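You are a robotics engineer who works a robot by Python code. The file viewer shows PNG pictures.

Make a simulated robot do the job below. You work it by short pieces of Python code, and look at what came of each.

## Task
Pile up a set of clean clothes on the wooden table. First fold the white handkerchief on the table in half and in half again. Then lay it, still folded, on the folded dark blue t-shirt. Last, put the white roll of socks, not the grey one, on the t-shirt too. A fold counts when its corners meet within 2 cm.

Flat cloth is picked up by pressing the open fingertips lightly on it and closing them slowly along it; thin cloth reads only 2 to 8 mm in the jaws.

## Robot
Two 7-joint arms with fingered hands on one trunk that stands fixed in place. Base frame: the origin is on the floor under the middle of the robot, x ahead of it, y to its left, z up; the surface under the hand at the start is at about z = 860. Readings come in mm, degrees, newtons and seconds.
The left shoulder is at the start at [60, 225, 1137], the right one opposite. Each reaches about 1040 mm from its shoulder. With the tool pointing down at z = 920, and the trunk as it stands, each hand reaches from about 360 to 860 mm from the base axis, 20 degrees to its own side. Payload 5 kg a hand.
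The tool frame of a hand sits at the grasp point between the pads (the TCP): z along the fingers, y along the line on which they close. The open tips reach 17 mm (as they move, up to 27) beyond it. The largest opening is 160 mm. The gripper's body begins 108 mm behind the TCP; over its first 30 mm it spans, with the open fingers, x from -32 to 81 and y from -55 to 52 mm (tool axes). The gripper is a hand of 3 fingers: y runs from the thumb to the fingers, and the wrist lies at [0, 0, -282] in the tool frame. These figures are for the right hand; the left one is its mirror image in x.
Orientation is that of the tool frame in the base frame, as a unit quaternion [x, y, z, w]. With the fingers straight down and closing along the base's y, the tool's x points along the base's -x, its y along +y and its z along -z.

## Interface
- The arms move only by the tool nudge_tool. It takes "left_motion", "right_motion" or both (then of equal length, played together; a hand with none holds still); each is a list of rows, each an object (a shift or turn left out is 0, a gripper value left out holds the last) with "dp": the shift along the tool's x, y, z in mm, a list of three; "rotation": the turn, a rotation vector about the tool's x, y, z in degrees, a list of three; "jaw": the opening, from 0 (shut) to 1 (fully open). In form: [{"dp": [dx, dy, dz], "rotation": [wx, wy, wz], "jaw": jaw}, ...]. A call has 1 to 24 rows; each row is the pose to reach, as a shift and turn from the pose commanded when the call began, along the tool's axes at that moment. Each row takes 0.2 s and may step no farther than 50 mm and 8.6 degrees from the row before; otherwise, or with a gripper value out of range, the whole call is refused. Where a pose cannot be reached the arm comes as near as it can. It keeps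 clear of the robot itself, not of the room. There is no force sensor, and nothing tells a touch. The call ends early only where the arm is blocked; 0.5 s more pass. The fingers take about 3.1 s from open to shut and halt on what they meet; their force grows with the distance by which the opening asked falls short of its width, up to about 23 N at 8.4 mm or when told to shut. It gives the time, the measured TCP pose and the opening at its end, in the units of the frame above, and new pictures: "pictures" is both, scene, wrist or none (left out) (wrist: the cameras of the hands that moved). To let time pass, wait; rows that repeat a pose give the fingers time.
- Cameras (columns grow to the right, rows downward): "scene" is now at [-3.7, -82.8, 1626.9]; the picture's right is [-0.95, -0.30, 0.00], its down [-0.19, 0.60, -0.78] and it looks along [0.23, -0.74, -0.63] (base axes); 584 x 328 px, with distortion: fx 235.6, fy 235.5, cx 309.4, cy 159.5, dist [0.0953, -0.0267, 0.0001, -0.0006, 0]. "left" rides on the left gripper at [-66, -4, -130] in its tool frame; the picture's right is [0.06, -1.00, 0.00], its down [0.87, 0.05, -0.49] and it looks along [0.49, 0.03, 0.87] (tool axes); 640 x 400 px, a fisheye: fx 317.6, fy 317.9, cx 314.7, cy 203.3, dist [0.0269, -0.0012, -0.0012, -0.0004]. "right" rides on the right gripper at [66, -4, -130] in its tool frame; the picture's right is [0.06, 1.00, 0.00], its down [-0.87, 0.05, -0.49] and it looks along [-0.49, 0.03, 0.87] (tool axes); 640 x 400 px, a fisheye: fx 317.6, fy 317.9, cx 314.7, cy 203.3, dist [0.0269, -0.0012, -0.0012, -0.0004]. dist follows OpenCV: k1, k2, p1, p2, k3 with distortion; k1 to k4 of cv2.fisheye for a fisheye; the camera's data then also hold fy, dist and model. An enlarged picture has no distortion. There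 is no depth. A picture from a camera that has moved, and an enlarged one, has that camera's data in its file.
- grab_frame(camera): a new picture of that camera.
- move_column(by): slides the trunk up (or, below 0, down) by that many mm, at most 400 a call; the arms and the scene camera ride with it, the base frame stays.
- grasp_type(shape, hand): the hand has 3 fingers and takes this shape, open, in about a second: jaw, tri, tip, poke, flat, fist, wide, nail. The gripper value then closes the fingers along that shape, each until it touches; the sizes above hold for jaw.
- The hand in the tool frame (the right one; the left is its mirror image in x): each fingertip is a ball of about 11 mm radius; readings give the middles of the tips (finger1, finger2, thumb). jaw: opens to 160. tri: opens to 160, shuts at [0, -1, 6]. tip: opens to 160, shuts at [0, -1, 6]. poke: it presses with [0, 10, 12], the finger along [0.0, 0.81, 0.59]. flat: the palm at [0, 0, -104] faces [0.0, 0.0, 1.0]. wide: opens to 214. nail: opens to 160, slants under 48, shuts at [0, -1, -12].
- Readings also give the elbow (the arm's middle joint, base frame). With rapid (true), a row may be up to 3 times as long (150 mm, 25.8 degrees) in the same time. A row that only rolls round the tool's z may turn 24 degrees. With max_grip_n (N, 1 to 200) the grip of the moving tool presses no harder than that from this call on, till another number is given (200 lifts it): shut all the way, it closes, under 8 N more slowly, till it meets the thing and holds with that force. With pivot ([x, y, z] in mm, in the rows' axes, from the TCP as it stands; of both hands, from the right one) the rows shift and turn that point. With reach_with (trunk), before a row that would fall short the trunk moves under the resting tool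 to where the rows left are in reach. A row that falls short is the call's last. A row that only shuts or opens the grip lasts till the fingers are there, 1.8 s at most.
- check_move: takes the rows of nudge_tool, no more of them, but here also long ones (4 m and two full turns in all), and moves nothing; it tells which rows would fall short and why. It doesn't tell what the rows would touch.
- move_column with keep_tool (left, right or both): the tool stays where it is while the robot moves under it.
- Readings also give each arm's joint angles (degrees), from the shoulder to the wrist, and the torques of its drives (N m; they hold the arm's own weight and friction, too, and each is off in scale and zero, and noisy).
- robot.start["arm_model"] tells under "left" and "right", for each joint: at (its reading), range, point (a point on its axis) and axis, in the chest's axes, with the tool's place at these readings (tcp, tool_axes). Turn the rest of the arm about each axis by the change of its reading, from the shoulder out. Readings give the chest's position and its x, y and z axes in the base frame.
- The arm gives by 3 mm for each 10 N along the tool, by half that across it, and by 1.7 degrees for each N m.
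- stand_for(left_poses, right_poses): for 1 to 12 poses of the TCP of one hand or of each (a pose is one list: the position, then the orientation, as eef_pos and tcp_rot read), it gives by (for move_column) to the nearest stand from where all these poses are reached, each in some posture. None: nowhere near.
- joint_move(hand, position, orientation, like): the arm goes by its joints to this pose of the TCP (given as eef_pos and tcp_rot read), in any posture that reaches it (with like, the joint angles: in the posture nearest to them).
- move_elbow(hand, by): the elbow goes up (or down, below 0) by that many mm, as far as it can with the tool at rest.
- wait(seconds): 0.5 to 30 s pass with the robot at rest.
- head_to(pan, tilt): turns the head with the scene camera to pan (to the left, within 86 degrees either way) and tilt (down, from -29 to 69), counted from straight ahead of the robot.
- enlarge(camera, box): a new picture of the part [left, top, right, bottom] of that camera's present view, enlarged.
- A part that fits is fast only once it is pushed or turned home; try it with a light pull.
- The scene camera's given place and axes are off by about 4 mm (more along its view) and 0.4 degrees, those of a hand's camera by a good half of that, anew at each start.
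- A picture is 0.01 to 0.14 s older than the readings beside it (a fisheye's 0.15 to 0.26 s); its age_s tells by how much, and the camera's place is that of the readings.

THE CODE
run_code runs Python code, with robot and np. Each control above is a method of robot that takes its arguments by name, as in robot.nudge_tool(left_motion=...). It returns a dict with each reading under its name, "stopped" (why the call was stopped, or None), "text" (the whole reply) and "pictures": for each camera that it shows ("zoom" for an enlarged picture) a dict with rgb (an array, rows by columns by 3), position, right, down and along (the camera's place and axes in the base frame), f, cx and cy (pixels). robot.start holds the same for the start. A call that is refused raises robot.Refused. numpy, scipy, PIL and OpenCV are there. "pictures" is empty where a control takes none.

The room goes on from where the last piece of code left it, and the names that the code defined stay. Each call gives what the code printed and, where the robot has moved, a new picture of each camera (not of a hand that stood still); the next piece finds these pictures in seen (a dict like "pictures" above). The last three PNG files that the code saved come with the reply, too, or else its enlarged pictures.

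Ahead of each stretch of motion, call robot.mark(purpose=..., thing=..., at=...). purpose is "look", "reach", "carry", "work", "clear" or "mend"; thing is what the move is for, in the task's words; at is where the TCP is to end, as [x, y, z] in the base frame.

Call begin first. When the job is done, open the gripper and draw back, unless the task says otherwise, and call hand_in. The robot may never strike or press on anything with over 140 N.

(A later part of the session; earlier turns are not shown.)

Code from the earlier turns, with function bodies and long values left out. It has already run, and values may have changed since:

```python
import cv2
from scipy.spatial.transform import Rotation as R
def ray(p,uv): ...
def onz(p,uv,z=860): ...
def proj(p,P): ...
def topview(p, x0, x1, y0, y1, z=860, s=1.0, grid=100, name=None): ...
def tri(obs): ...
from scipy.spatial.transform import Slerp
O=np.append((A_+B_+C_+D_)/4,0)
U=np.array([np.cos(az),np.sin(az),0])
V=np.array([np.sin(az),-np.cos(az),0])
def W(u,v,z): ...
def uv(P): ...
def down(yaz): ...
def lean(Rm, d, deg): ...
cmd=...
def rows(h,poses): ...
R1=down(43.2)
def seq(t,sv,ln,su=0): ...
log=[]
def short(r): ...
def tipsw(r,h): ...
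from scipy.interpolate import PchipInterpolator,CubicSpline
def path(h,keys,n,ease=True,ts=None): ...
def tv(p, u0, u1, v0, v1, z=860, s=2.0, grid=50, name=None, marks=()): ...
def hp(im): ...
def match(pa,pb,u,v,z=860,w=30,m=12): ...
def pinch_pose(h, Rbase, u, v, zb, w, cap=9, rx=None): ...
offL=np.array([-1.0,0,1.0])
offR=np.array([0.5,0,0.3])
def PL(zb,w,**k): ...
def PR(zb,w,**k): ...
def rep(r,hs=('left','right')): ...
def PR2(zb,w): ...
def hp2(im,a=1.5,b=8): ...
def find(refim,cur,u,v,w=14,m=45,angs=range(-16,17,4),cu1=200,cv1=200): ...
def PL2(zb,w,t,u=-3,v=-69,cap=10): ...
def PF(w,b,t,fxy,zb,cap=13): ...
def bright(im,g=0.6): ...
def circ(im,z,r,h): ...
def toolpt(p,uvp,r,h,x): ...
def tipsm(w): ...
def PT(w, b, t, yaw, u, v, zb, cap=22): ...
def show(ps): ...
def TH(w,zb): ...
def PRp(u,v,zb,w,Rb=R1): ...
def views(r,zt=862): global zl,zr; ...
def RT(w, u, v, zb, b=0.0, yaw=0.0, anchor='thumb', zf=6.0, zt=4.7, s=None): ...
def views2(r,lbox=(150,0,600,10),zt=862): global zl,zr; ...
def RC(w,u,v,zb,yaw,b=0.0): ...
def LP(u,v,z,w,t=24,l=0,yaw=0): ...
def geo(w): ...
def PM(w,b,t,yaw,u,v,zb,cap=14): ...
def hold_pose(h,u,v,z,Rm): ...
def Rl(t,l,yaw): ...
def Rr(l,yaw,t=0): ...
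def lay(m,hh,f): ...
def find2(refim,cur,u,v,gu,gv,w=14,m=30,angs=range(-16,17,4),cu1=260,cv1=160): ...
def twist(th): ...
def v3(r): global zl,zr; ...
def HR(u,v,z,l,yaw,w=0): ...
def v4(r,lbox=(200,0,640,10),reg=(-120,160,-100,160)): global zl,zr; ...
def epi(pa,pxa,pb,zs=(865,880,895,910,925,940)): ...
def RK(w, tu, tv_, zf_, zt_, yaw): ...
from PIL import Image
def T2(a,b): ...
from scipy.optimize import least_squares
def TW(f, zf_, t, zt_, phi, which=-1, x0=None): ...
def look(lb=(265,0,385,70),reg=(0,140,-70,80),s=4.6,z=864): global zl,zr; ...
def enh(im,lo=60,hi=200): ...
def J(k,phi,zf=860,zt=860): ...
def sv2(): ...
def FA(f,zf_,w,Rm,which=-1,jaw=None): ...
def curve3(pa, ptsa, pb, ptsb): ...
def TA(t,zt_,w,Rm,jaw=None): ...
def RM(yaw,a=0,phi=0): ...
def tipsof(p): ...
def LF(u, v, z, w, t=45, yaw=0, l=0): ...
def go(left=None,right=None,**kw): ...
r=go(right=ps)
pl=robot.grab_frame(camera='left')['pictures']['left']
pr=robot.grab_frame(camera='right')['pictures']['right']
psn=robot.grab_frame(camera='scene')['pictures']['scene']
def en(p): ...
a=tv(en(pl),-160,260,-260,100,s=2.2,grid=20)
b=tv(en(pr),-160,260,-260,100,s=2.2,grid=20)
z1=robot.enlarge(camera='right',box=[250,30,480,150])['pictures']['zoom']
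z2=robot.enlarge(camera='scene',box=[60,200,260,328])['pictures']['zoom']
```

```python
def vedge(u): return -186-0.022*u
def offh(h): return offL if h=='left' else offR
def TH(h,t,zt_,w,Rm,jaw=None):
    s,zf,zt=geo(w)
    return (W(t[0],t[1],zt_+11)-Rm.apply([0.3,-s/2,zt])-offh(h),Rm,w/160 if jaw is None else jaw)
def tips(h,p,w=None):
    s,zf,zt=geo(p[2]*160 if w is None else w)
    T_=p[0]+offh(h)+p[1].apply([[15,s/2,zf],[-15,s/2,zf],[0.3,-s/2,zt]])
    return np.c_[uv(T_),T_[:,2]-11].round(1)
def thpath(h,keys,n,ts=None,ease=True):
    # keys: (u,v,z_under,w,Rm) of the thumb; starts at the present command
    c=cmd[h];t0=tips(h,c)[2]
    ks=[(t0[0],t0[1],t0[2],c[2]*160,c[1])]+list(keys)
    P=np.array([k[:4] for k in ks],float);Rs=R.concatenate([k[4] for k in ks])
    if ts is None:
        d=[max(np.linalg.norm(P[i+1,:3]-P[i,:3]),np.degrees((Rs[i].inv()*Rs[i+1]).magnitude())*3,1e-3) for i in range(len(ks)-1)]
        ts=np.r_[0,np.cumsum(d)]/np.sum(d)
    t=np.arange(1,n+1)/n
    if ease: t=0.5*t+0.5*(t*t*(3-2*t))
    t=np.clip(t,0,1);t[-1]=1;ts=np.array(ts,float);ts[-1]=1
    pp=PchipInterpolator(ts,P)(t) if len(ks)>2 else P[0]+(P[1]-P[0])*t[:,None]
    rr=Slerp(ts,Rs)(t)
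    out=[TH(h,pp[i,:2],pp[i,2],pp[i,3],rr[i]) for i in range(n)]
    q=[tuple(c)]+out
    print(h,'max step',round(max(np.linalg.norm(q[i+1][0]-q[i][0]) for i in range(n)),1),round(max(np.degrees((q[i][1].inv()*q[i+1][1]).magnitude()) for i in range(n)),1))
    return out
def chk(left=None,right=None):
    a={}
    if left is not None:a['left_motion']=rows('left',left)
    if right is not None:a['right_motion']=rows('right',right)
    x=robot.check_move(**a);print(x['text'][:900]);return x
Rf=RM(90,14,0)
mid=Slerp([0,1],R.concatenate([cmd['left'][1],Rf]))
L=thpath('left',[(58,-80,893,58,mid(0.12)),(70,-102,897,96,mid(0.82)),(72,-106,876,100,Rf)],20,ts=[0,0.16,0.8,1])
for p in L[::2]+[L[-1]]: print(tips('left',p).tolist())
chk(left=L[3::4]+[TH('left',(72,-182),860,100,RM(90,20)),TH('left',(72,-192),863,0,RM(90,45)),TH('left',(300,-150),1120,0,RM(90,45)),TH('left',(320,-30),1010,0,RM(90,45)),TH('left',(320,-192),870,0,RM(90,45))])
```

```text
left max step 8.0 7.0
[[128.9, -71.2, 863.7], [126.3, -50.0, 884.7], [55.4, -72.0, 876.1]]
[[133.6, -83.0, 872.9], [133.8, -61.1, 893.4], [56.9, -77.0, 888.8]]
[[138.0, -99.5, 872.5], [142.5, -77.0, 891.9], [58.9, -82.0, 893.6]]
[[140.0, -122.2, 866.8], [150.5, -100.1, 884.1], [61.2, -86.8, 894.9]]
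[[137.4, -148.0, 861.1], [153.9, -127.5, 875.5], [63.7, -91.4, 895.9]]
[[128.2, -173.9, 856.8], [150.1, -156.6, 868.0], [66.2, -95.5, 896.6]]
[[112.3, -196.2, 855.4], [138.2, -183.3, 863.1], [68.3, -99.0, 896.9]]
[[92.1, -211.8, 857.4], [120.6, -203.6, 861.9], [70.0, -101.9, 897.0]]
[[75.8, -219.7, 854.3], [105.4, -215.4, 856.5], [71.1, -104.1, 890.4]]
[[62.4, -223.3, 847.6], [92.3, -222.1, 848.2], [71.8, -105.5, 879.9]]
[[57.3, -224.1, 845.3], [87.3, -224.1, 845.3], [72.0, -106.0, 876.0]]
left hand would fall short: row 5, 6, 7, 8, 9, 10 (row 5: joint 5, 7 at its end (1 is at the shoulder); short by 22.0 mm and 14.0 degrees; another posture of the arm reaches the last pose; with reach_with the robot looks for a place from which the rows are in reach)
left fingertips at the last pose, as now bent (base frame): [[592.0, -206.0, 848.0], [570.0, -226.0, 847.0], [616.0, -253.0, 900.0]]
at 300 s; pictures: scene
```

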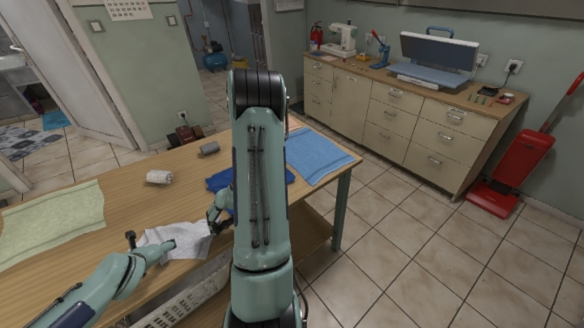

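```python
am=robot.start['arm_model']
import json
for h in ('left','right'):
    print(h);print(json.dumps(am[h]))
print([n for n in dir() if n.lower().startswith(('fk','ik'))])
```

```text
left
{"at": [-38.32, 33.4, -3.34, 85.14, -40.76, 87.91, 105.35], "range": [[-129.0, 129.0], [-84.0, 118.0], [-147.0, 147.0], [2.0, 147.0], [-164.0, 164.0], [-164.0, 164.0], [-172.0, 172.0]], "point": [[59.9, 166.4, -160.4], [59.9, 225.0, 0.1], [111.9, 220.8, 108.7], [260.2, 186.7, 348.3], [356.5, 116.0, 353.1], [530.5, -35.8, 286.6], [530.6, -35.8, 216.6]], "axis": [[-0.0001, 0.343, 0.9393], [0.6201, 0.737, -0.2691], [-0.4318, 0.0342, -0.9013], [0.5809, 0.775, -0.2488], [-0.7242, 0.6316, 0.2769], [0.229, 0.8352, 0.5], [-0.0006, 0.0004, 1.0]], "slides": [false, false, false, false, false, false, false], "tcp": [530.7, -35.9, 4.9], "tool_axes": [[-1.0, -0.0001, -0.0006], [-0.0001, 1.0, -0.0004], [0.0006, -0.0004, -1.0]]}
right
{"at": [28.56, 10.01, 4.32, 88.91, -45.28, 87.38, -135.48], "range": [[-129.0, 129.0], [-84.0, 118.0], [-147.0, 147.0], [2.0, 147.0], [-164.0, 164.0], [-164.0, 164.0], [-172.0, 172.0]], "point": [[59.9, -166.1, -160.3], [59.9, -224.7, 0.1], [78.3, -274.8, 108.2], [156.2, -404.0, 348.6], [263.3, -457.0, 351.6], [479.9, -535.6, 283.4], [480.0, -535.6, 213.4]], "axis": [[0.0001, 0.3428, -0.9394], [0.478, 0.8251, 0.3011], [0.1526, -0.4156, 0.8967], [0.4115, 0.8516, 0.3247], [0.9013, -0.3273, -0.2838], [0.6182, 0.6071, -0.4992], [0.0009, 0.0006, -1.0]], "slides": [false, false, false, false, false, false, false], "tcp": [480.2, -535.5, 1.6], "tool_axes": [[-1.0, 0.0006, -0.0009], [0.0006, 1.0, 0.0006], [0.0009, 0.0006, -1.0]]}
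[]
at 300 s; pictures: none, as the robot has not moved
```

```python
def fk(h,q,chest=None):
    m=am[h];chest=np.array(log[-1]['chest position']) if chest is None else chest
    Rt=R.identity();t=np.zeros(3);pts=[]
    for i in range(7):
        ax=np.array(m['axis'][i]);ax=ax/np.linalg.norm(ax);p=np.array(m['point'][i])
        pts.append(Rt.apply(p)+t+chest)
        Ri=R.from_rotvec(ax*np.radians(q[i]-m['at'][i]))
        t=t+Rt.apply(p-Ri.apply(p));Rt=Rt*Ri
    return Rt.apply(m['tcp'])+t+chest,Rt*R.from_matrix(np.array(m['tool_axes']).T),np.array(pts)
for h in ('left','right'):
    p,Rm,pts=fk(h,r[h+'_joint angles']);print(p.round(1),r[h+'_eef_pos'],np.degrees((Rm.inv()*R.from_quat(r[h+'_tcp_rot'])).magnitude()));print(np.c_[uv(pts),pts[:,2]].round(0).tolist())
def ik(h,pose,q0,chest=None,reg=0.02):
    lo,hi=np.array(am[h]['range']).T
    def res(q):
        p,Rm,_=fk(h,q,chest);return np.r_[p-pose[0],np.degrees((Rm.inv()*pose[1]).as_rotvec())*4,reg*(q-q0)]
    s=least_squares(res,np.clip(q0,lo+3.1,hi-3.1),bounds=(lo+3,hi-3))
    return s.x,np.linalg.norm(s.fun[:6])
q0=np.array(r['left_joint angles'])
for yaw in (90,75,60,45,-45,-90,-110):
    q=q0.copy();out=[]
    for a in (10,25,45):
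        aa=a if yaw>0 else -a
        pose=TH('left',(72,-180) if yaw>0 else (72,-215),865,20,RM(yaw,aa))
        # walk there
        sl=Slerp([0,1],R.concatenate([cmd['left'][1],pose[1]]));q=q0.copy()
        for t in (0.33,0.66,1): q,e=ik('left',(cmd['left'][0]*(1-t)+pose[0]*t,sl(t)),q)
        print(yaw,a,q.round(0),round(e,1))
```

```text
[ 519.9 -484.3  887.9] [518.8, -485.0, 887.9] 0.08447484467280016
[[203.0, -857.0, 976.0], [243.0, -900.0, 1136.0], [289.0, -789.0, 1150.0], [363.0, -516.0, 1170.0], [303.0, -415.0, 1148.0], [126.0, -265.0, 1086.0], [118.0, -216.0, 1037.0]]
[ 331.5 -573.   902.9] [331.1, -573.6, 903.5] 0.07108621094160415
[[-24.0, -615.0, 976.0], [-64.0, -572.0, 1136.0], [-107.0, -515.0, 1234.0], [-216.0, -353.0, 1439.0], [-239.0, -271.0, 1355.0], [-253.0, -163.0, 1141.0], [-216.0, -155.0, 1082.0]]
90 10 [ -34.  111.  100.   51. -161.  125.  169.] 31.5
90 25 [ -26.  114.  101.   65. -161.  118.  169.] 73.8
90 45 [ -17.  115.   98.   80. -161.  109.  169.] 124.3
75 10 [ -27.  112.   95.   66. -157.  120.  169.] 0.0
75 25 [ -19.  115.   97.   78. -161.  114.  169.] 32.6
75 45 [  -9.  115.   92.   88. -154.   97.  169.] 84.7
60 10 [ -28.   95.   67.   65. -114.   92.  169.] 0.0
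60 25 [ -13.  113.   90.   84. -150.  102.  169.] 0.0
60 45 [  -1.  115.   86.   93. -143.   80.  169.] 37.7
45 10 [ -29.   93.   63.   62. -105.   89.  152.] 0.0
45 25 [ -16.   95.   68.   80. -111.   73.  165.] 0.0
45 45 [   1.  108.   77.   93. -128.   63.  169.] 0.0
-45 10 [ -40.   88.   49.   61. -101.   91.   66.] 0.0
-45 25 [ -45.   84.   42.   72. -109.   87.   82.] 0.0
-45 45 [ -55.   83.   31.   79. -122.   90.   99.] 0.0
-90 10 [-36.  86.  50.  67. -98.  82.  26.] 0.0
-90 25 [ -34.   78.   44.   86. -107.   64.   53.] 0.0
-90 45 [ -39.   72.   31.  104. -140.   55.   97.] 0.0
-110 10 [-34.  86.  52.  67. -96.  81.   5.] 0.0
-110 25 [ -29.   79.   47.   87. -101.   57.   30.] 0.0
-110 45 [ -32.   70.   29.  106. -144.   34.   92.] 0.0
at 300 s; pictures: none, as the robot has not moved
```

```python
def anch(w,k):
    s,zf,zt=geo(w)
    return {'t':np.array([0.3,-s/2,zt]),'+':np.array([15,s/2,zf]),'-':np.array([-15,s/2,zf]),'f':np.array([0,s/2,zf]),'m':np.array([0,0,(zf+zt)/2])}[k]
def AP(h,k,u,v,zu,w,Rm,jaw=None):
    # anchor k's ball centre 11 above zu
    return (W(u,v,zu+11)-Rm.apply(anch(w,k))-offh(h),Rm,w/160 if jaw is None else jaw)
def apath(h,k,keys,n,ts=None,ease=True):
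    c=cmd[h];P0=c[0]+offh(h)+c[1].apply(anch(c[2]*160,k));u0,v0=np.ravel(O*0+0)[:2]
    d0=P0-O;ks=[(d0@U,d0@V,P0[2]-11,c[2]*160,c[1])]+list(keys)
    P=np.array([q[:4] for q in ks],float);Rs=R.concatenate([q[4] for q in ks])
    if ts is None:
        d=[max(np.linalg.norm(P[i+1,:3]-P[i,:3]),np.degrees((Rs[i].inv()*Rs[i+1]).magnitude())*3,1e-3) for i in range(len(ks)-1)]
        ts=np.r_[0,np.cumsum(d)]/np.sum(d)
    t=np.arange(1,n+1)/n
    if ease: t=0.5*t+0.5*(t*t*(3-2*t))
    t=np.clip(t,0,1);t[-1]=1;ts=np.array(ts,float);ts[-1]=1
    pp=PchipInterpolator(ts,P)(t) if len(ks)>2 else P[0]+(P[1]-P[0])*t[:,None]
    rr=Slerp(ts,Rs)(t)
    out=[AP(h,k,pp[i,0],pp[i,1],pp[i,2],max(pp[i,3],0),rr[i]) for i in range(n)]
    q=[tuple(c)]+out
    print(h,'max step',round(max(np.linalg.norm(q[i+1][0]-q[i][0]) for i in range(n)),1),round(max(np.degrees((q[i][1].inv()*q[i+1][1]).magnitude()) for i in range(n)),1))
    return out
Rf=RM(-90,-14,-7)
mid=Slerp([0,1],R.concatenate([cmd['left'][1],Rf]))
L=apath('left','+',[(118,-72,884,58,mid(0.12)),(78,-100,892,92,mid(0.8)),(72,-106,869,96,Rf)],18,ts=[0,0.16,0.76,1])
for p in L[::2]+[L[-1]]: print(tips('left',p).tolist())
x=chk(left=L[2::3]+[AP('left','+',72,-180,860,96,RM(-90,-20)),AP('left','f',62,-192,863,0,RM(-90,-45)),AP('left','f',300,-150,1120,0,RM(-90,-45)),AP('left','f',320,-30,1010,0,RM(-90,-45)),AP('left','f',320,-192,870,0,RM(-90,-45))])
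```

```text
left max step 10.5 6.6
[[125.3, -67.9, 866.1], [120.6, -47.0, 887.1], [51.4, -73.4, 876.1]]
[[120.3, -70.6, 881.0], [113.0, -49.9, 901.3], [42.3, -83.4, 887.4]]
[[113.2, -74.9, 886.0], [101.4, -55.0, 905.0], [31.9, -101.1, 886.1]]
[[103.6, -81.2, 888.7], [86.4, -63.2, 905.5], [22.1, -126.8, 880.5]]
[[93.0, -88.5, 890.7], [71.0, -73.7, 904.6], [17.4, -156.1, 874.1]]
[[83.8, -95.3, 891.7], [57.8, -84.7, 902.5], [21.3, -183.5, 868.7]]
[[77.8, -100.2, 892.0], [49.4, -94.2, 899.7], [33.5, -203.2, 865.8]]
[[74.4, -103.4, 884.4], [45.0, -100.6, 890.0], [44.0, -213.7, 857.7]]
[[72.5, -105.4, 873.2], [42.8, -105.3, 877.3], [53.7, -219.6, 847.1]]
[[72.0, -106.0, 869.0], [42.2, -106.9, 872.5], [57.6, -221.2, 843.3]]
every row is in reach
left fingertips at the last pose, as now bent (base frame): [[603.0, -262.0, 899.0], [625.0, -242.0, 900.0], [578.0, -214.0, 849.0]]
at 300 s; pictures: scene
```

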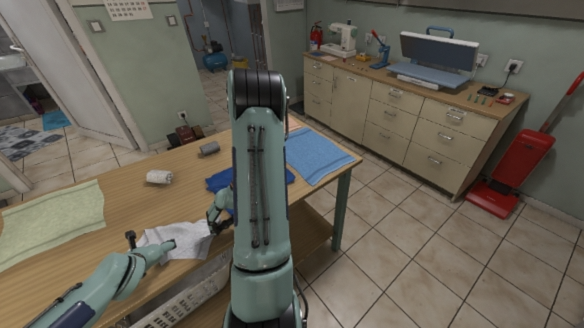

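```python
L=apath('left','+',[(118,-72,888,58,mid(0.12)),(78,-100,902,92,mid(0.8)),(72,-106,870,96,Rf)],17,ts=[0,0.16,0.74,1])
robot.mark(purpose='mend',thing='white handkerchief (corner to re-align)',at=L[-1][0].tolist())
r=go(left=L);rep(r,('left',))
def shots(*cams):
    return [robot.grab_frame(camera=c)['pictures'][c] for c in cams]
pl,pr=shots('left','right')
Image.fromarray(tv(en(pl),-100,200,-260,60,s=2.8,grid=20,marks=uv(tipsw(r,'left')))).save('a.png');Image.fromarray(tv(en(pr),-100,200,-260,60,s=2.8,grid=20,marks=uv(tipsw(r,'left')))).save('b.png')
```

```text
left max step 11.5 7.2
left err [-1.4  0.1  1.2] [-0.2  0.3  0.1] width 95.6
left tipbottom [873.9 868.9 843.3] uv [[42.2, -109.2], [72.1, -107.1], [56.3, -222.4]] tool [[-15.0, 57.1, 5.3], [15.3, 58.0, 6.8], [-0.3, -60.1, 5.9]] tq [-4.95, -29.11, 7.29, -7.73, -0.3, -0.52, -0.09]
at 304 s; pictures: scene, left, a.png, b.png
```

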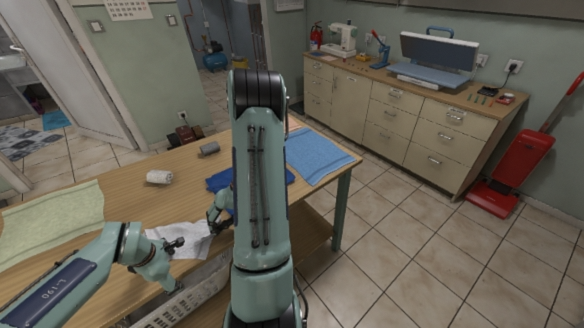

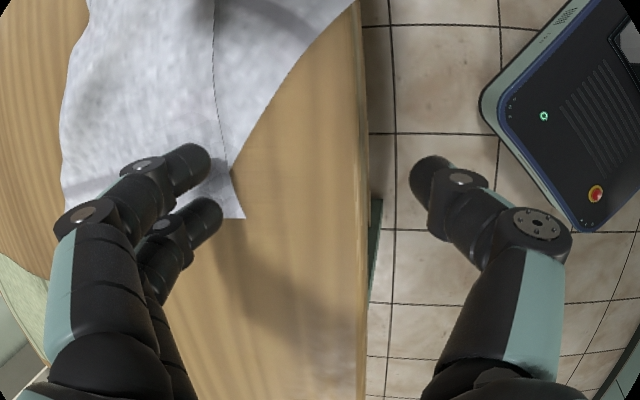

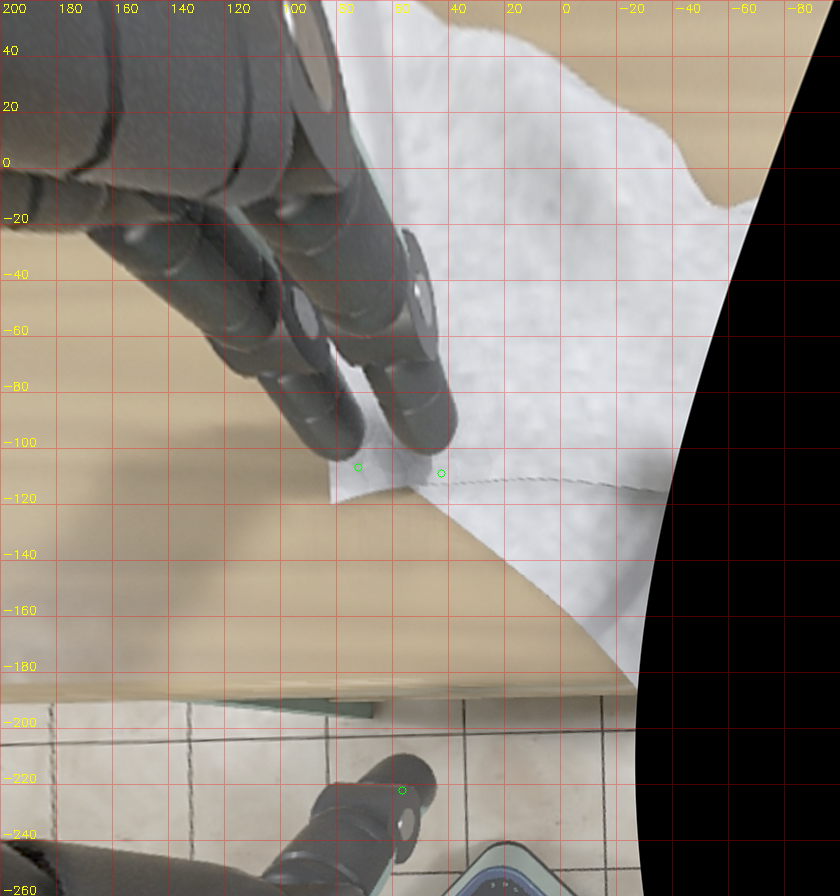

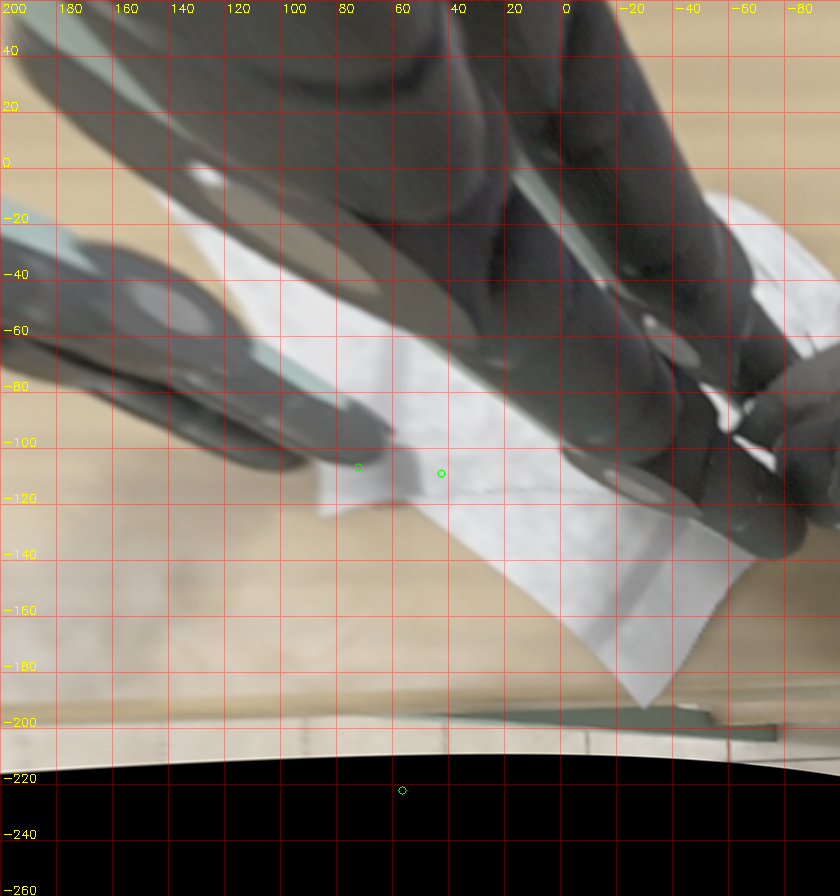

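```python
L=apath('left','+',[(75,-109,860.3,96,Rf)],3)
r=go(left=L);rep(r,('left',))
L=apath('left','+',[(78,-176,860.3,96,RM(-90,-17,-7))],10)
robot.mark(purpose='mend',thing='white handkerchief (slide corner to the table edge)',at=L[-1][0].tolist())
r=go(left=L);rep(r,('left',))
pl,pr=shots('left','right')
Image.fromarray(tv(en(pl),-100,200,-260,60,s=2.8,grid=20,marks=uv(tipsw(r,'left')))).save('a.png');Image.fromarray(tv(en(pr),-100,200,-260,60,s=2.8,grid=20,marks=uv(tipsw(r,'left')))).save('b.png')
```

```text
left max step 4.3 0.0
left err [1.  0.1 2.9] [-0.1  0.1  0.1] width 95.7
left tipbottom [865.9 860.9 835.2] uv [[47.0, -110.5], [76.0, -107.2], [61.1, -223.7]] tool [[-15.0, 57.1, 5.3], [14.5, 59.2, 7.3], [-0.3, -60.1, 5.9]] tq [-4.84, -28.95, 7.3, -7.25, -0.34, -0.36, -0.04]
left max step 8.3 0.4
left err [-1.   0.5  1.6] [0.1 0.1 0.1] width 96.4
left tipbottom [864.2 859.5 828. ] uv [[48.7, -179.3], [77.8, -175.8], [63.1, -290.9]] tool [[-15.0, 57.1, 5.3], [14.5, 59.2, 7.3], [-0.3, -60.1, 5.9]] tq [-4.59, -26.89, 8.93, -7.25, -0.53, -0.49, -0.18]
at 307 s; pictures: scene, left, a.png, b.png
```

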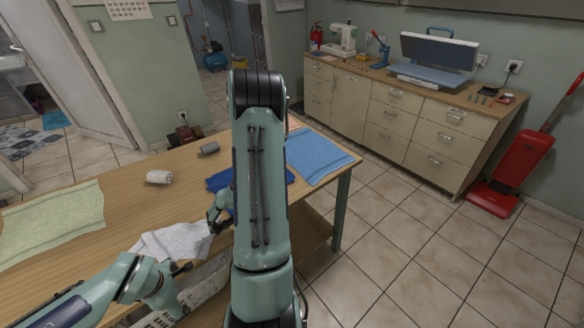

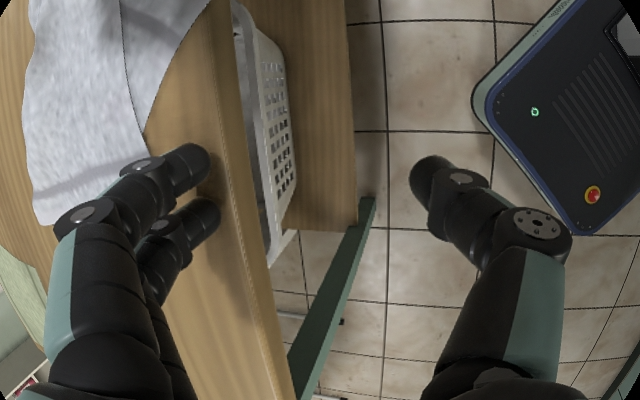

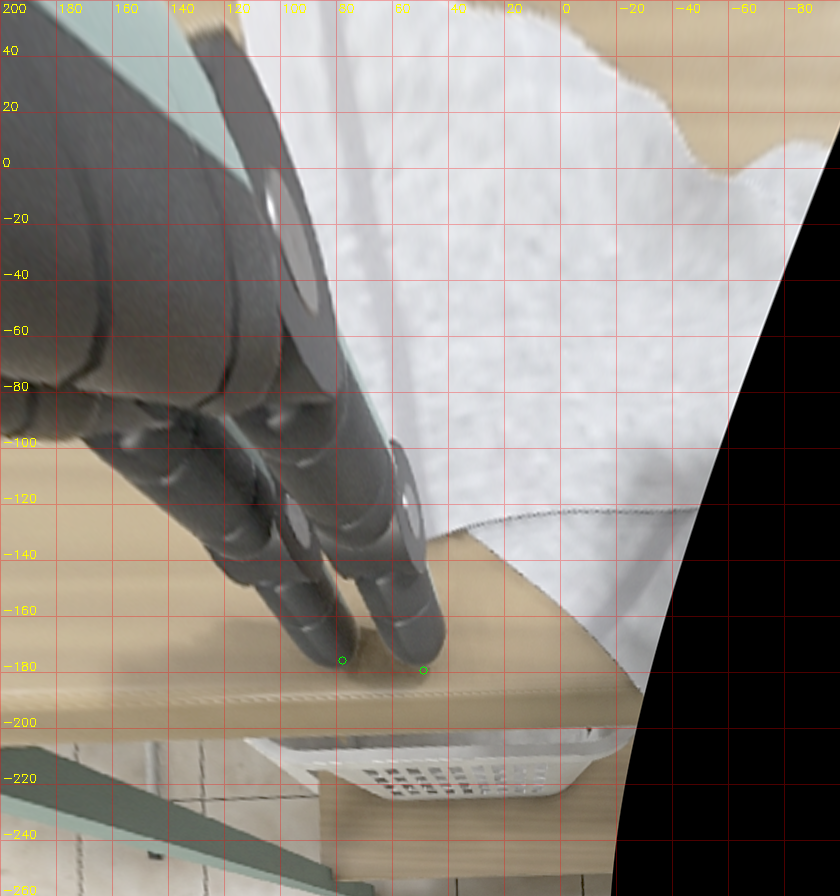

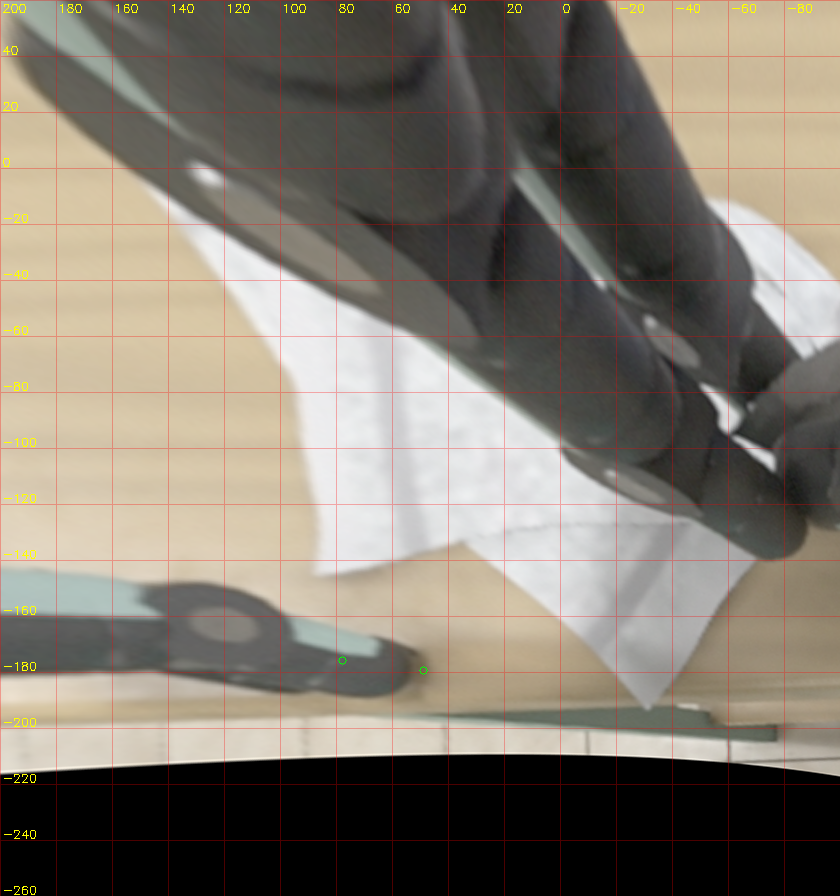

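```python
Rg=RM(-90,-25,-7)
L=apath('left','+',[(76,-168,872,96,RM(-90,-18,-7)),(70,-118,873,96,Rg),(70,-113,861.2,96,Rg)],9,ts=[0,0.2,0.72,1])
robot.mark(purpose='mend',thing='white handkerchief (slide corner to the table edge)',at=L[-1][0].tolist())
r=go(left=L);rep(r,('left',))
L=apath('left','+',[(71,-179,861.2,96,Rg)],6)
r=go(left=L);rep(r,('left',))
def two(reg=(-100,200,-260,60),s=2.8,z=860):
    global pl,pr
    pl,pr=shots('left','right');m=np.r_[uv(tipsw(r,'left')),uv(tipsw(r,'right'))]
    Image.fromarray(tv(en(pl),*reg,z=z,s=s,grid=20,marks=m)).save('a.png');Image.fromarray(tv(en(pr),*reg,z=z,s=s,grid=20,marks=m)).save('b.png')
two()
```

```text
left max step 17.0 1.9
left err [ 0.4 -0.8  1.3] [-0.2  0.   0.2] width 96.4
left tipbottom [864.7 860.4 812.7] uv [[41.0, -115.0], [70.0, -110.8], [55.0, -220.1]] tool [[-15.0, 57.1, 5.3], [14.5, 59.2, 7.3], [-0.3, -60.1, 5.9]] tq [-4.87, -27.26, 9.26, -6.52, -0.78, -0.84, -0.01]
left max step 13.4 0.0
left err [-0.4  0.6  2.5] [-0.3 -0.   0.2] width 96.4
left tipbottom [866.  861.7 813.8] uv [[42.4, -182.6], [71.4, -178.4], [56.4, -287.6]] tool [[-15.0, 57.1, 5.3], [14.5, 59.2, 7.3], [-0.3, -60.1, 5.9]] tq [-4.73, -24.54, 8.58, -7.15, -0.61, -0.43, -0.25]
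at 311 s; pictures: scene, left, a.png, b.png
```

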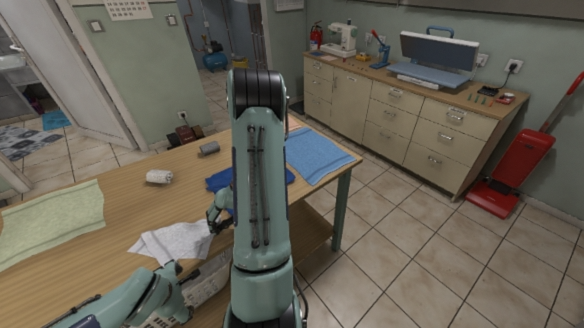

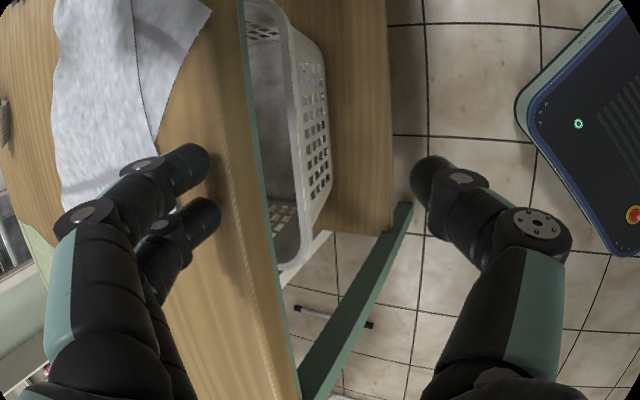

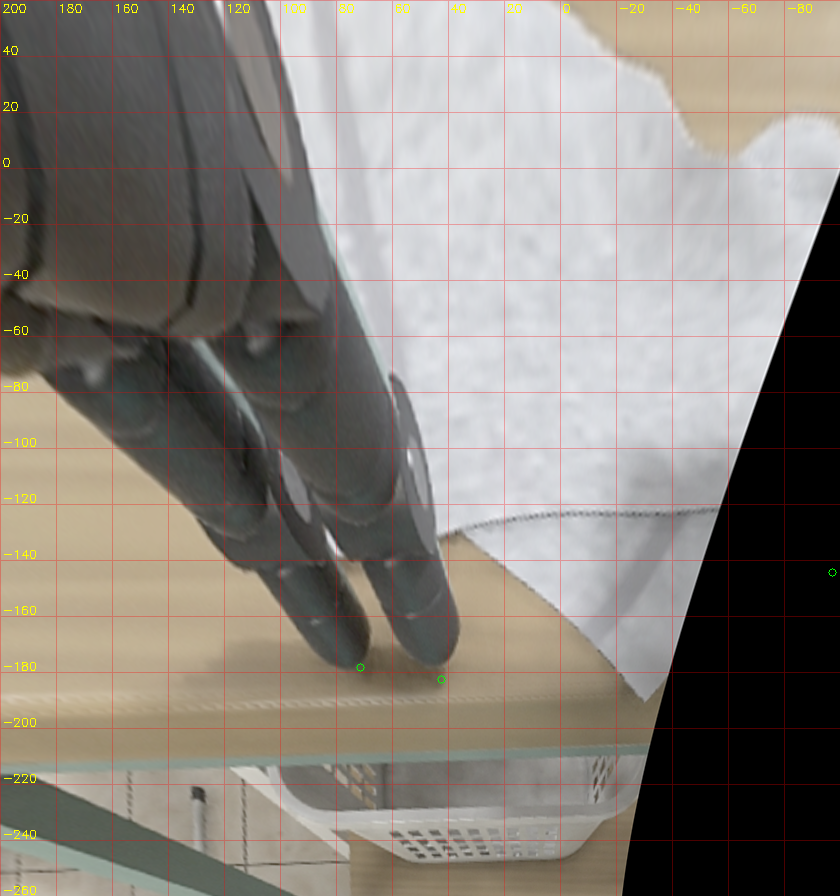

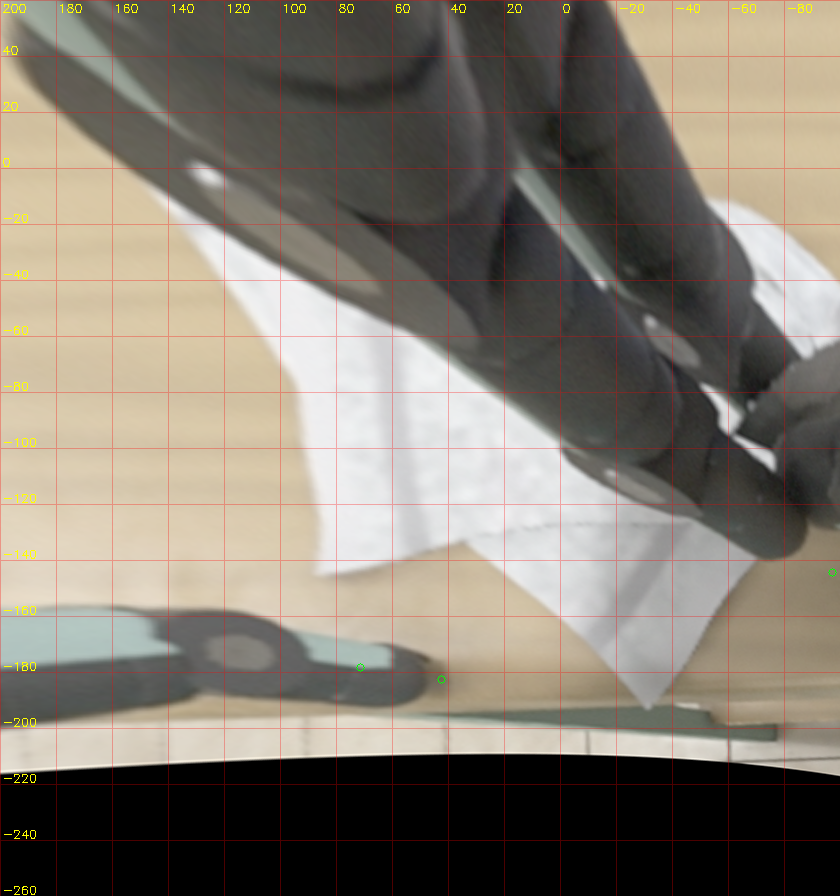

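```python
L=apath('left','+',[(71,-168,872,96,Rg),(70,-118,873,96,Rg),(70,-113,859.0,96,Rg)],9,ts=[0,0.2,0.72,1])
robot.mark(purpose='mend',thing='white handkerchief (slide corner to the table edge)',at=L[-1][0].tolist())
r=go(left=L);rep(r,('left',))
L=apath('left','+',[(70.5,-146,859.0,96,Rg)],4)
r=go(left=L);rep(r,('left',))
two()
```

```text
left max step 15.8 0.0
left err [-1.6 -0.4  2.1] [-0.2 -0.   0.1] width 96.4
left tipbottom [863.3 859.1 811.3] uv [[39.7, -116.7], [68.7, -112.5], [54.0, -221.8]] tool [[-15.0, 57.1, 5.3], [14.5, 59.2, 7.3], [-0.3, -60.1, 5.9]] tq [-4.89, -27.68, 8.24, -7.54, -0.62, -0.77, 0.04]
left max step 9.8 0.0
left err [-0.4  1.   1.8] [-0.3 -0.1  0.1] width 96.5
left tipbottom [863.1 858.9 810.9] uv [[42.1, -149.9], [71.1, -145.7], [56.3, -254.9]] tool [[-15.0, 57.1, 5.3], [14.5, 59.2, 7.3], [-0.3, -60.1, 5.9]] tq [-4.87, -25.75, 8.79, -7.02, -0.39, -0.42, -0.05]
at 314 s; pictures: scene, left, a.png, b.png
```

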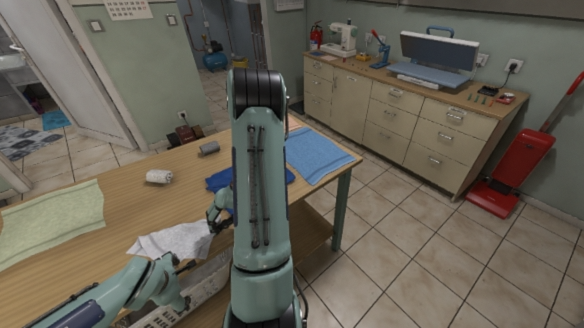

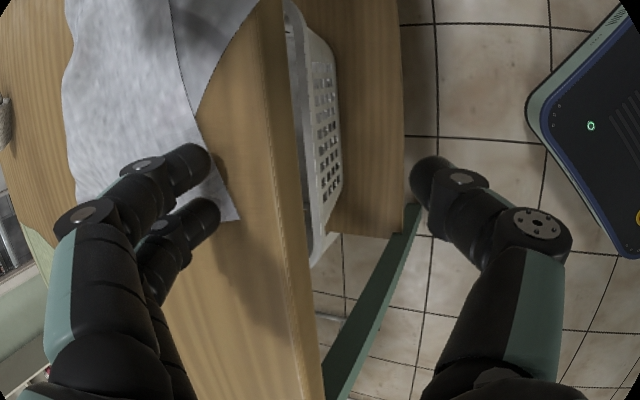

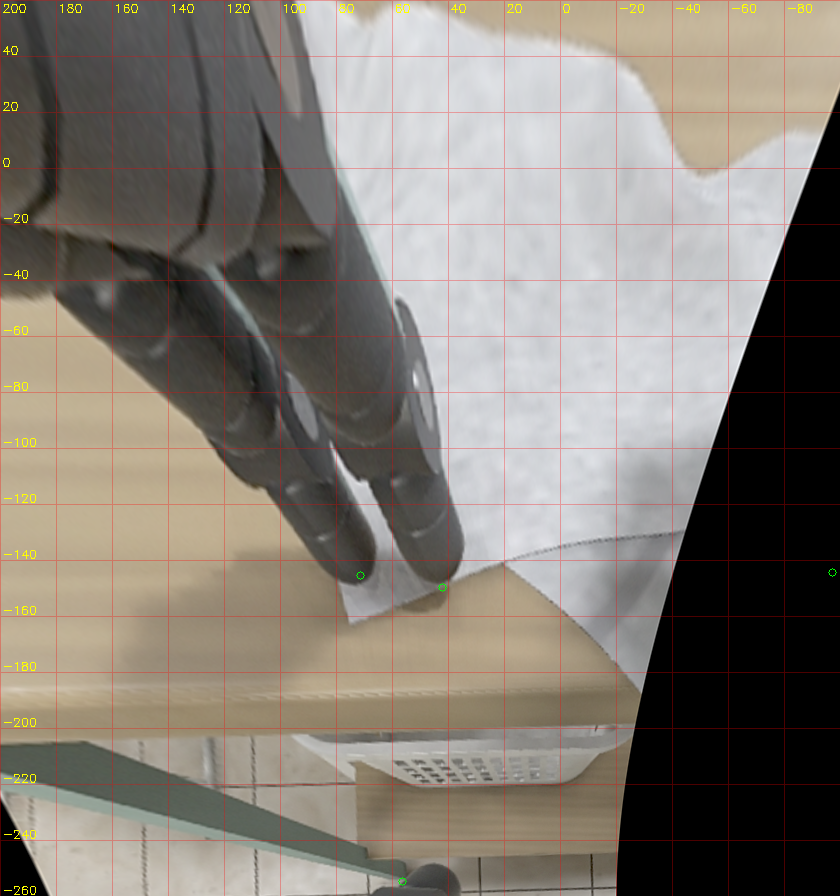

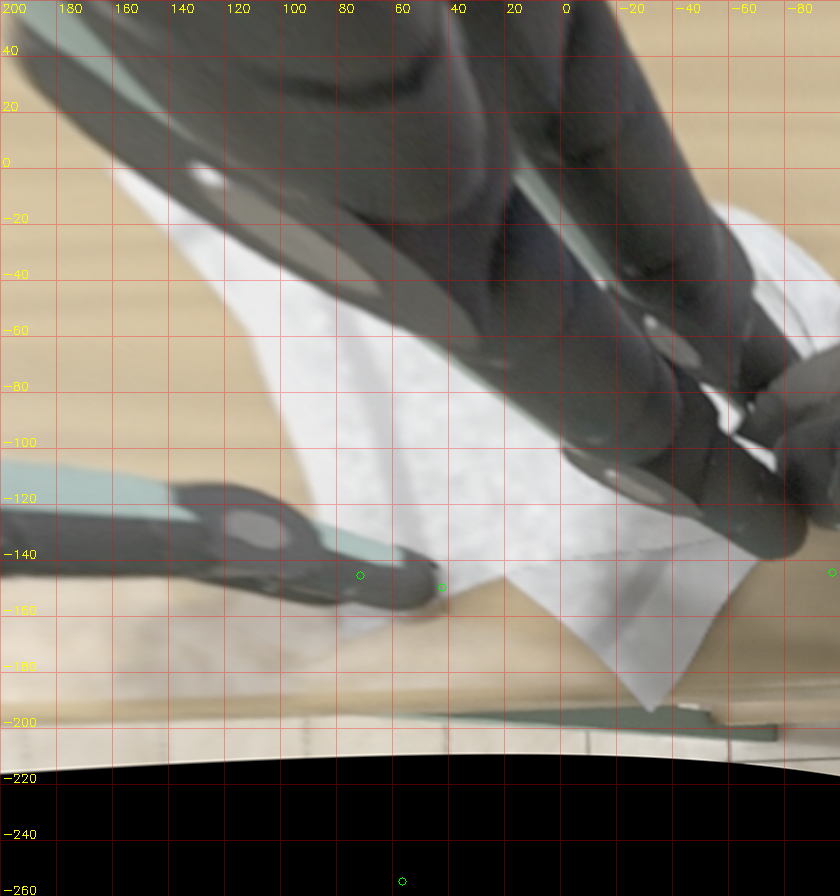

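```python
L=apath('left','+',[(70,-144,869,96,Rg),(66,-125,869,96,Rg),(66,-123,857.6,96,Rg)],6,ts=[0,0.25,0.65,1])
robot.mark(purpose='mend',thing='white handkerchief (slide corner to the table edge)',at=L[-1][0].tolist())
r=go(left=L);rep(r,('left',))
L=apath('left','+',[(68,-180,857.6,96,Rg)],9)
r=go(left=L);rep(r,('left',))
two()
```

```text
left max step 12.0 0.0
left err [ 0.  -0.7  3.3] [-0.5 -0.1  0.1] width 96.3
left tipbottom [863.4 860.1 810.8] uv [[36.7, -125.4], [65.8, -122.0], [50.9, -230.2]] tool [[-15.0, 57.1, 5.3], [14.4, 58.8, 6.1], [-0.3, -60.1, 5.9]] tq [-4.3, -25.9, 7.7, -6.84, -0.42, -0.62, -0.12]
left max step 7.9 0.0
left err [-1.  -0.9  2.8] [-0.4 -0.2  0.1] width 95.7
left tipbottom [862.9 859.4 810.3] uv [[37.9, -183.0], [67.4, -180.5], [52.1, -287.8]] tool [[-15.0, 57.1, 5.3], [14.8, 58.0, 5.9], [-0.3, -60.1, 5.9]] tq [-3.06, -23.27, 7.71, -6.39, -0.19, 0.03, -0.07]
at 318 s; pictures: scene, left, a.png, b.png
```

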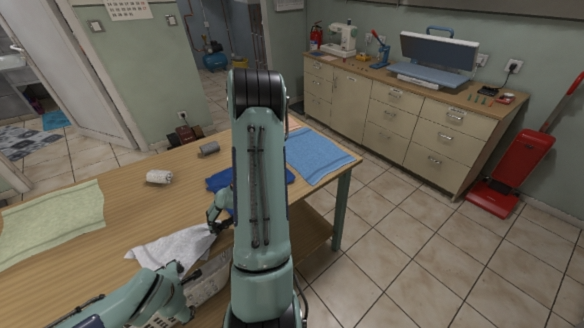

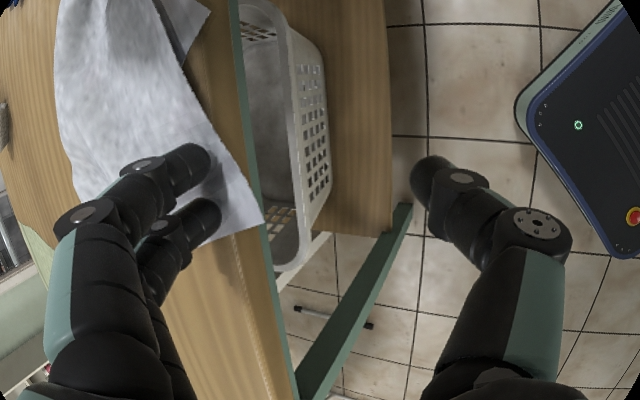

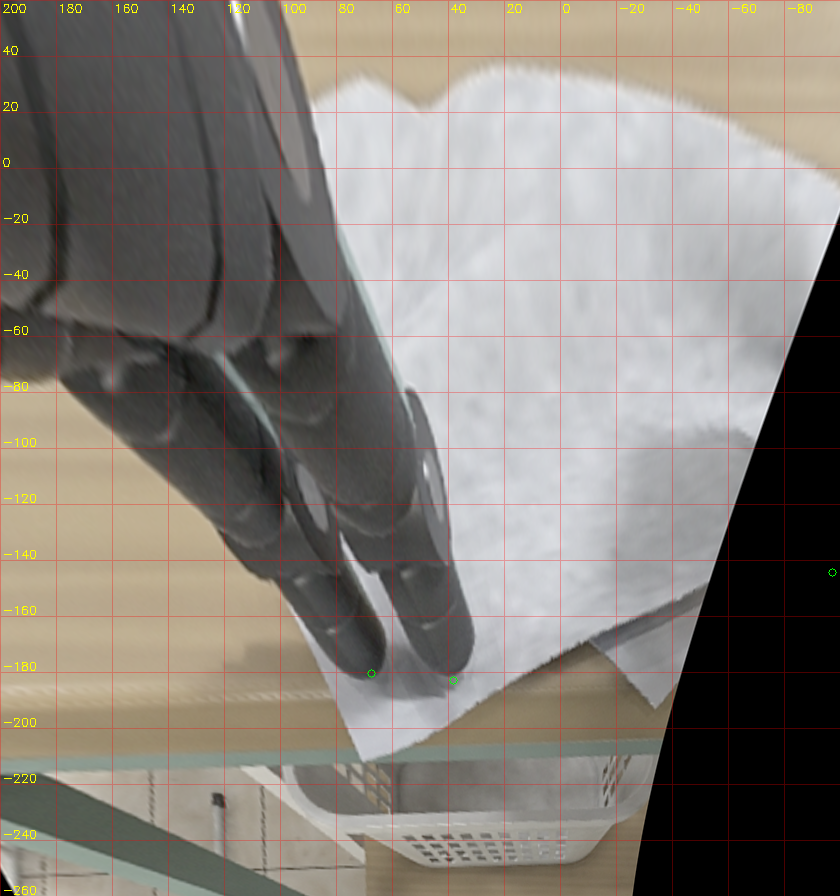

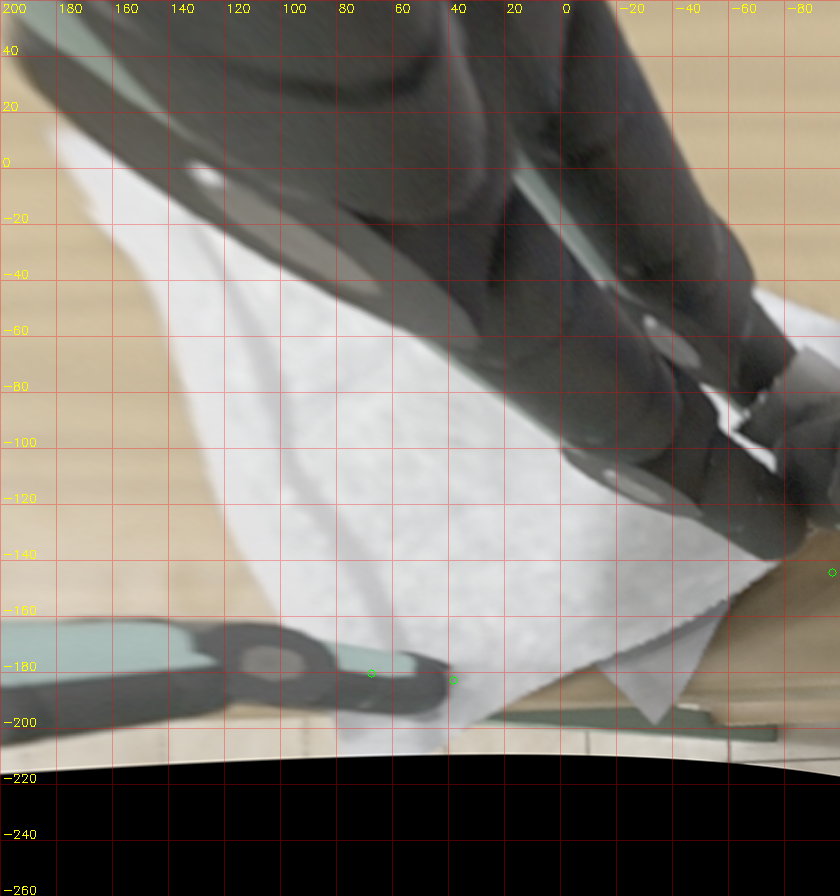

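```python
Rh=RM(-90,-40,0)
L=apath('left','f',[(55,-180,866,84,RM(-90,-31,-5)),(59,-169,866,46,RM(-90,-43,0)),(60,-168,858.3,34,Rh)],10,ts=[0,0.2,0.72,1])
for p in L: print(tips('left',p).tolist())
robot.mark(purpose='reach',thing='white handkerchief (corner)',at=L[-1][0].tolist())
r=go(left=L);rep(r,('left',))
L=apath('left','f',[(60,-181,858.3,34,Rh)],3)
r=go(left=L);rep(r,('left',))
zl=robot.enlarge(camera='left',box=[200,80,420,300])['pictures']['zoom'];Image.fromarray(en(zl)['rgb']).save('a.png')
```

```text
left max step 8.7 3.1
[[68.6, -179.9, 860.7], [38.8, -181.4, 863.6], [54.1, -283.1, 811.4]]
[[69.5, -179.6, 864.1], [39.6, -181.0, 866.6], [55.0, -275.7, 812.6]]
[[70.5, -178.8, 865.0], [40.6, -180.0, 867.0], [55.8, -266.2, 812.4]]
[[71.5, -176.4, 865.3], [41.6, -177.3, 866.7], [56.7, -253.6, 813.6]]
[[72.6, -173.0, 865.5], [42.6, -173.7, 866.5], [57.7, -239.6, 815.9]]
[[73.5, -170.1, 865.8], [43.5, -170.4, 866.2], [58.7, -226.7, 818.8]]
[[74.1, -168.9, 865.9], [44.1, -168.9, 865.9], [59.4, -218.3, 821.9]]
[[74.5, -168.3, 863.8], [44.5, -168.3, 863.8], [59.8, -214.6, 824.4]]
[[74.8, -168.1, 860.7], [44.8, -168.1, 860.7], [60.1, -211.1, 825.4]]
[[75.0, -168.0, 858.3], [45.0, -168.0, 858.3], [60.3, -209.1, 825.6]]
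left err [-0.3 -1.3  2.2] [-0.  -0.3  0.1] width 33.9
left tipbottom [861.1 860.6 826.7] uv [[45.0, -164.3], [74.4, -165.5], [59.2, -208.4]] tool [[-14.6, 29.0, 5.6], [14.8, 27.8, 5.3], [-0.4, -26.9, 3.4]] tq [-4.63, -25.13, 7.42, -6.58, -1.06, -0.21, 0.03]
left max step 5.3 0.0
left err [-0.3  0.2  3. ] [-0.  -0.3  0.1] width 34.0
left tipbottom [859.9 860.3 825. ] uv [[45.5, -179.6], [75.2, -179.9], [60.7, -223.3]] tool [[-15.1, 26.8, 6.4], [14.6, 26.8, 6.0], [0.1, -29.1, 4.8]] tq [-3.95, -25.08, 7.9, -7.12, -0.81, -0.19, -0.25]
at 322 s; pictures: scene, left, a.png
```

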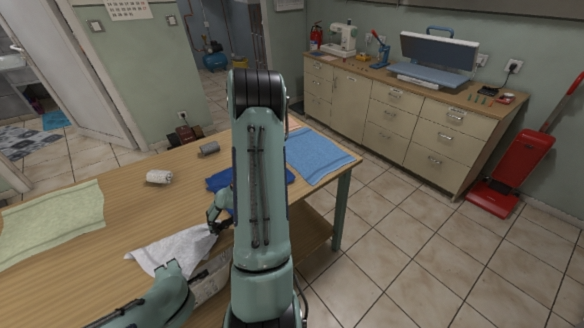

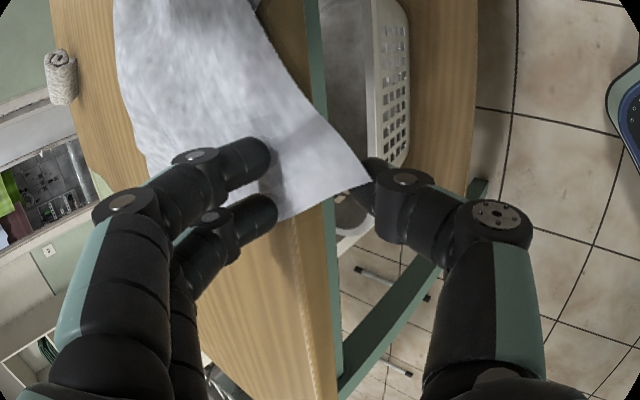

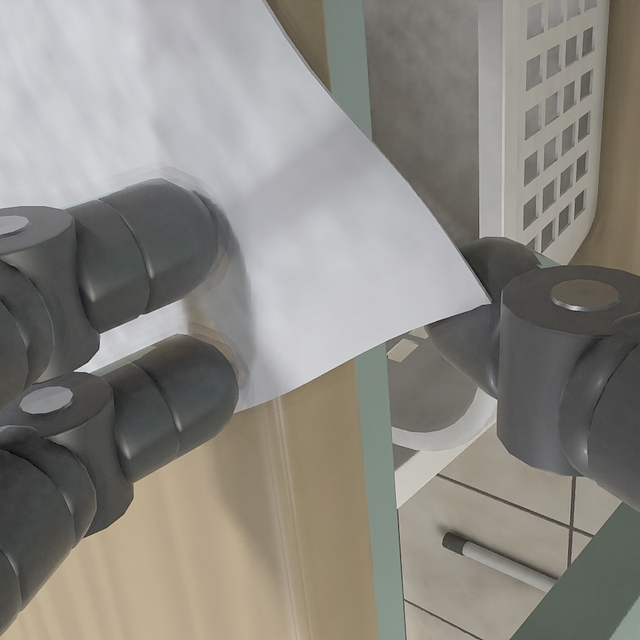

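```python
L=apath('left','f',[(60,-182,858.8,20,RM(-90,-43)),(60,-186,861,8,RM(-90,-44)),(60,-189,864,0,RM(-90,-44))],7,ts=[0,0.4,0.75,1],ease=False)
L=L+[L[-1]]*2
r=go(left=L,max_grip_n=12);rep(r,('left',))
zl=robot.enlarge(camera='left',box=[200,80,420,300])['pictures']['zoom'];Image.fromarray(en(zl)['rgb']).save('a.png')
zr=robot.enlarge(camera='right',box=[200,60,500,330])['pictures']['zoom'];Image.fromarray(en(zr)['rgb']).save('b.png')
```

```text
left max step 3.6 1.1
left err [-0.9 -0.4  2.3] [-0.2  0.2 -0. ] width 6.2
left tipbottom [866.6 865.6 855.8] uv [[44.3, -188.1], [74.9, -189.0], [59.2, -201.5]] tool [[-15.5, 10.2, 3.6], [15.1, 9.0, 3.6], [-0.6, -6.9, 2.0]] tq [-4.77, -24.28, 8.34, -7.47, -1.06, -0.28, -0.1]
at 325 s; pictures: scene, left, a.png, b.png
```

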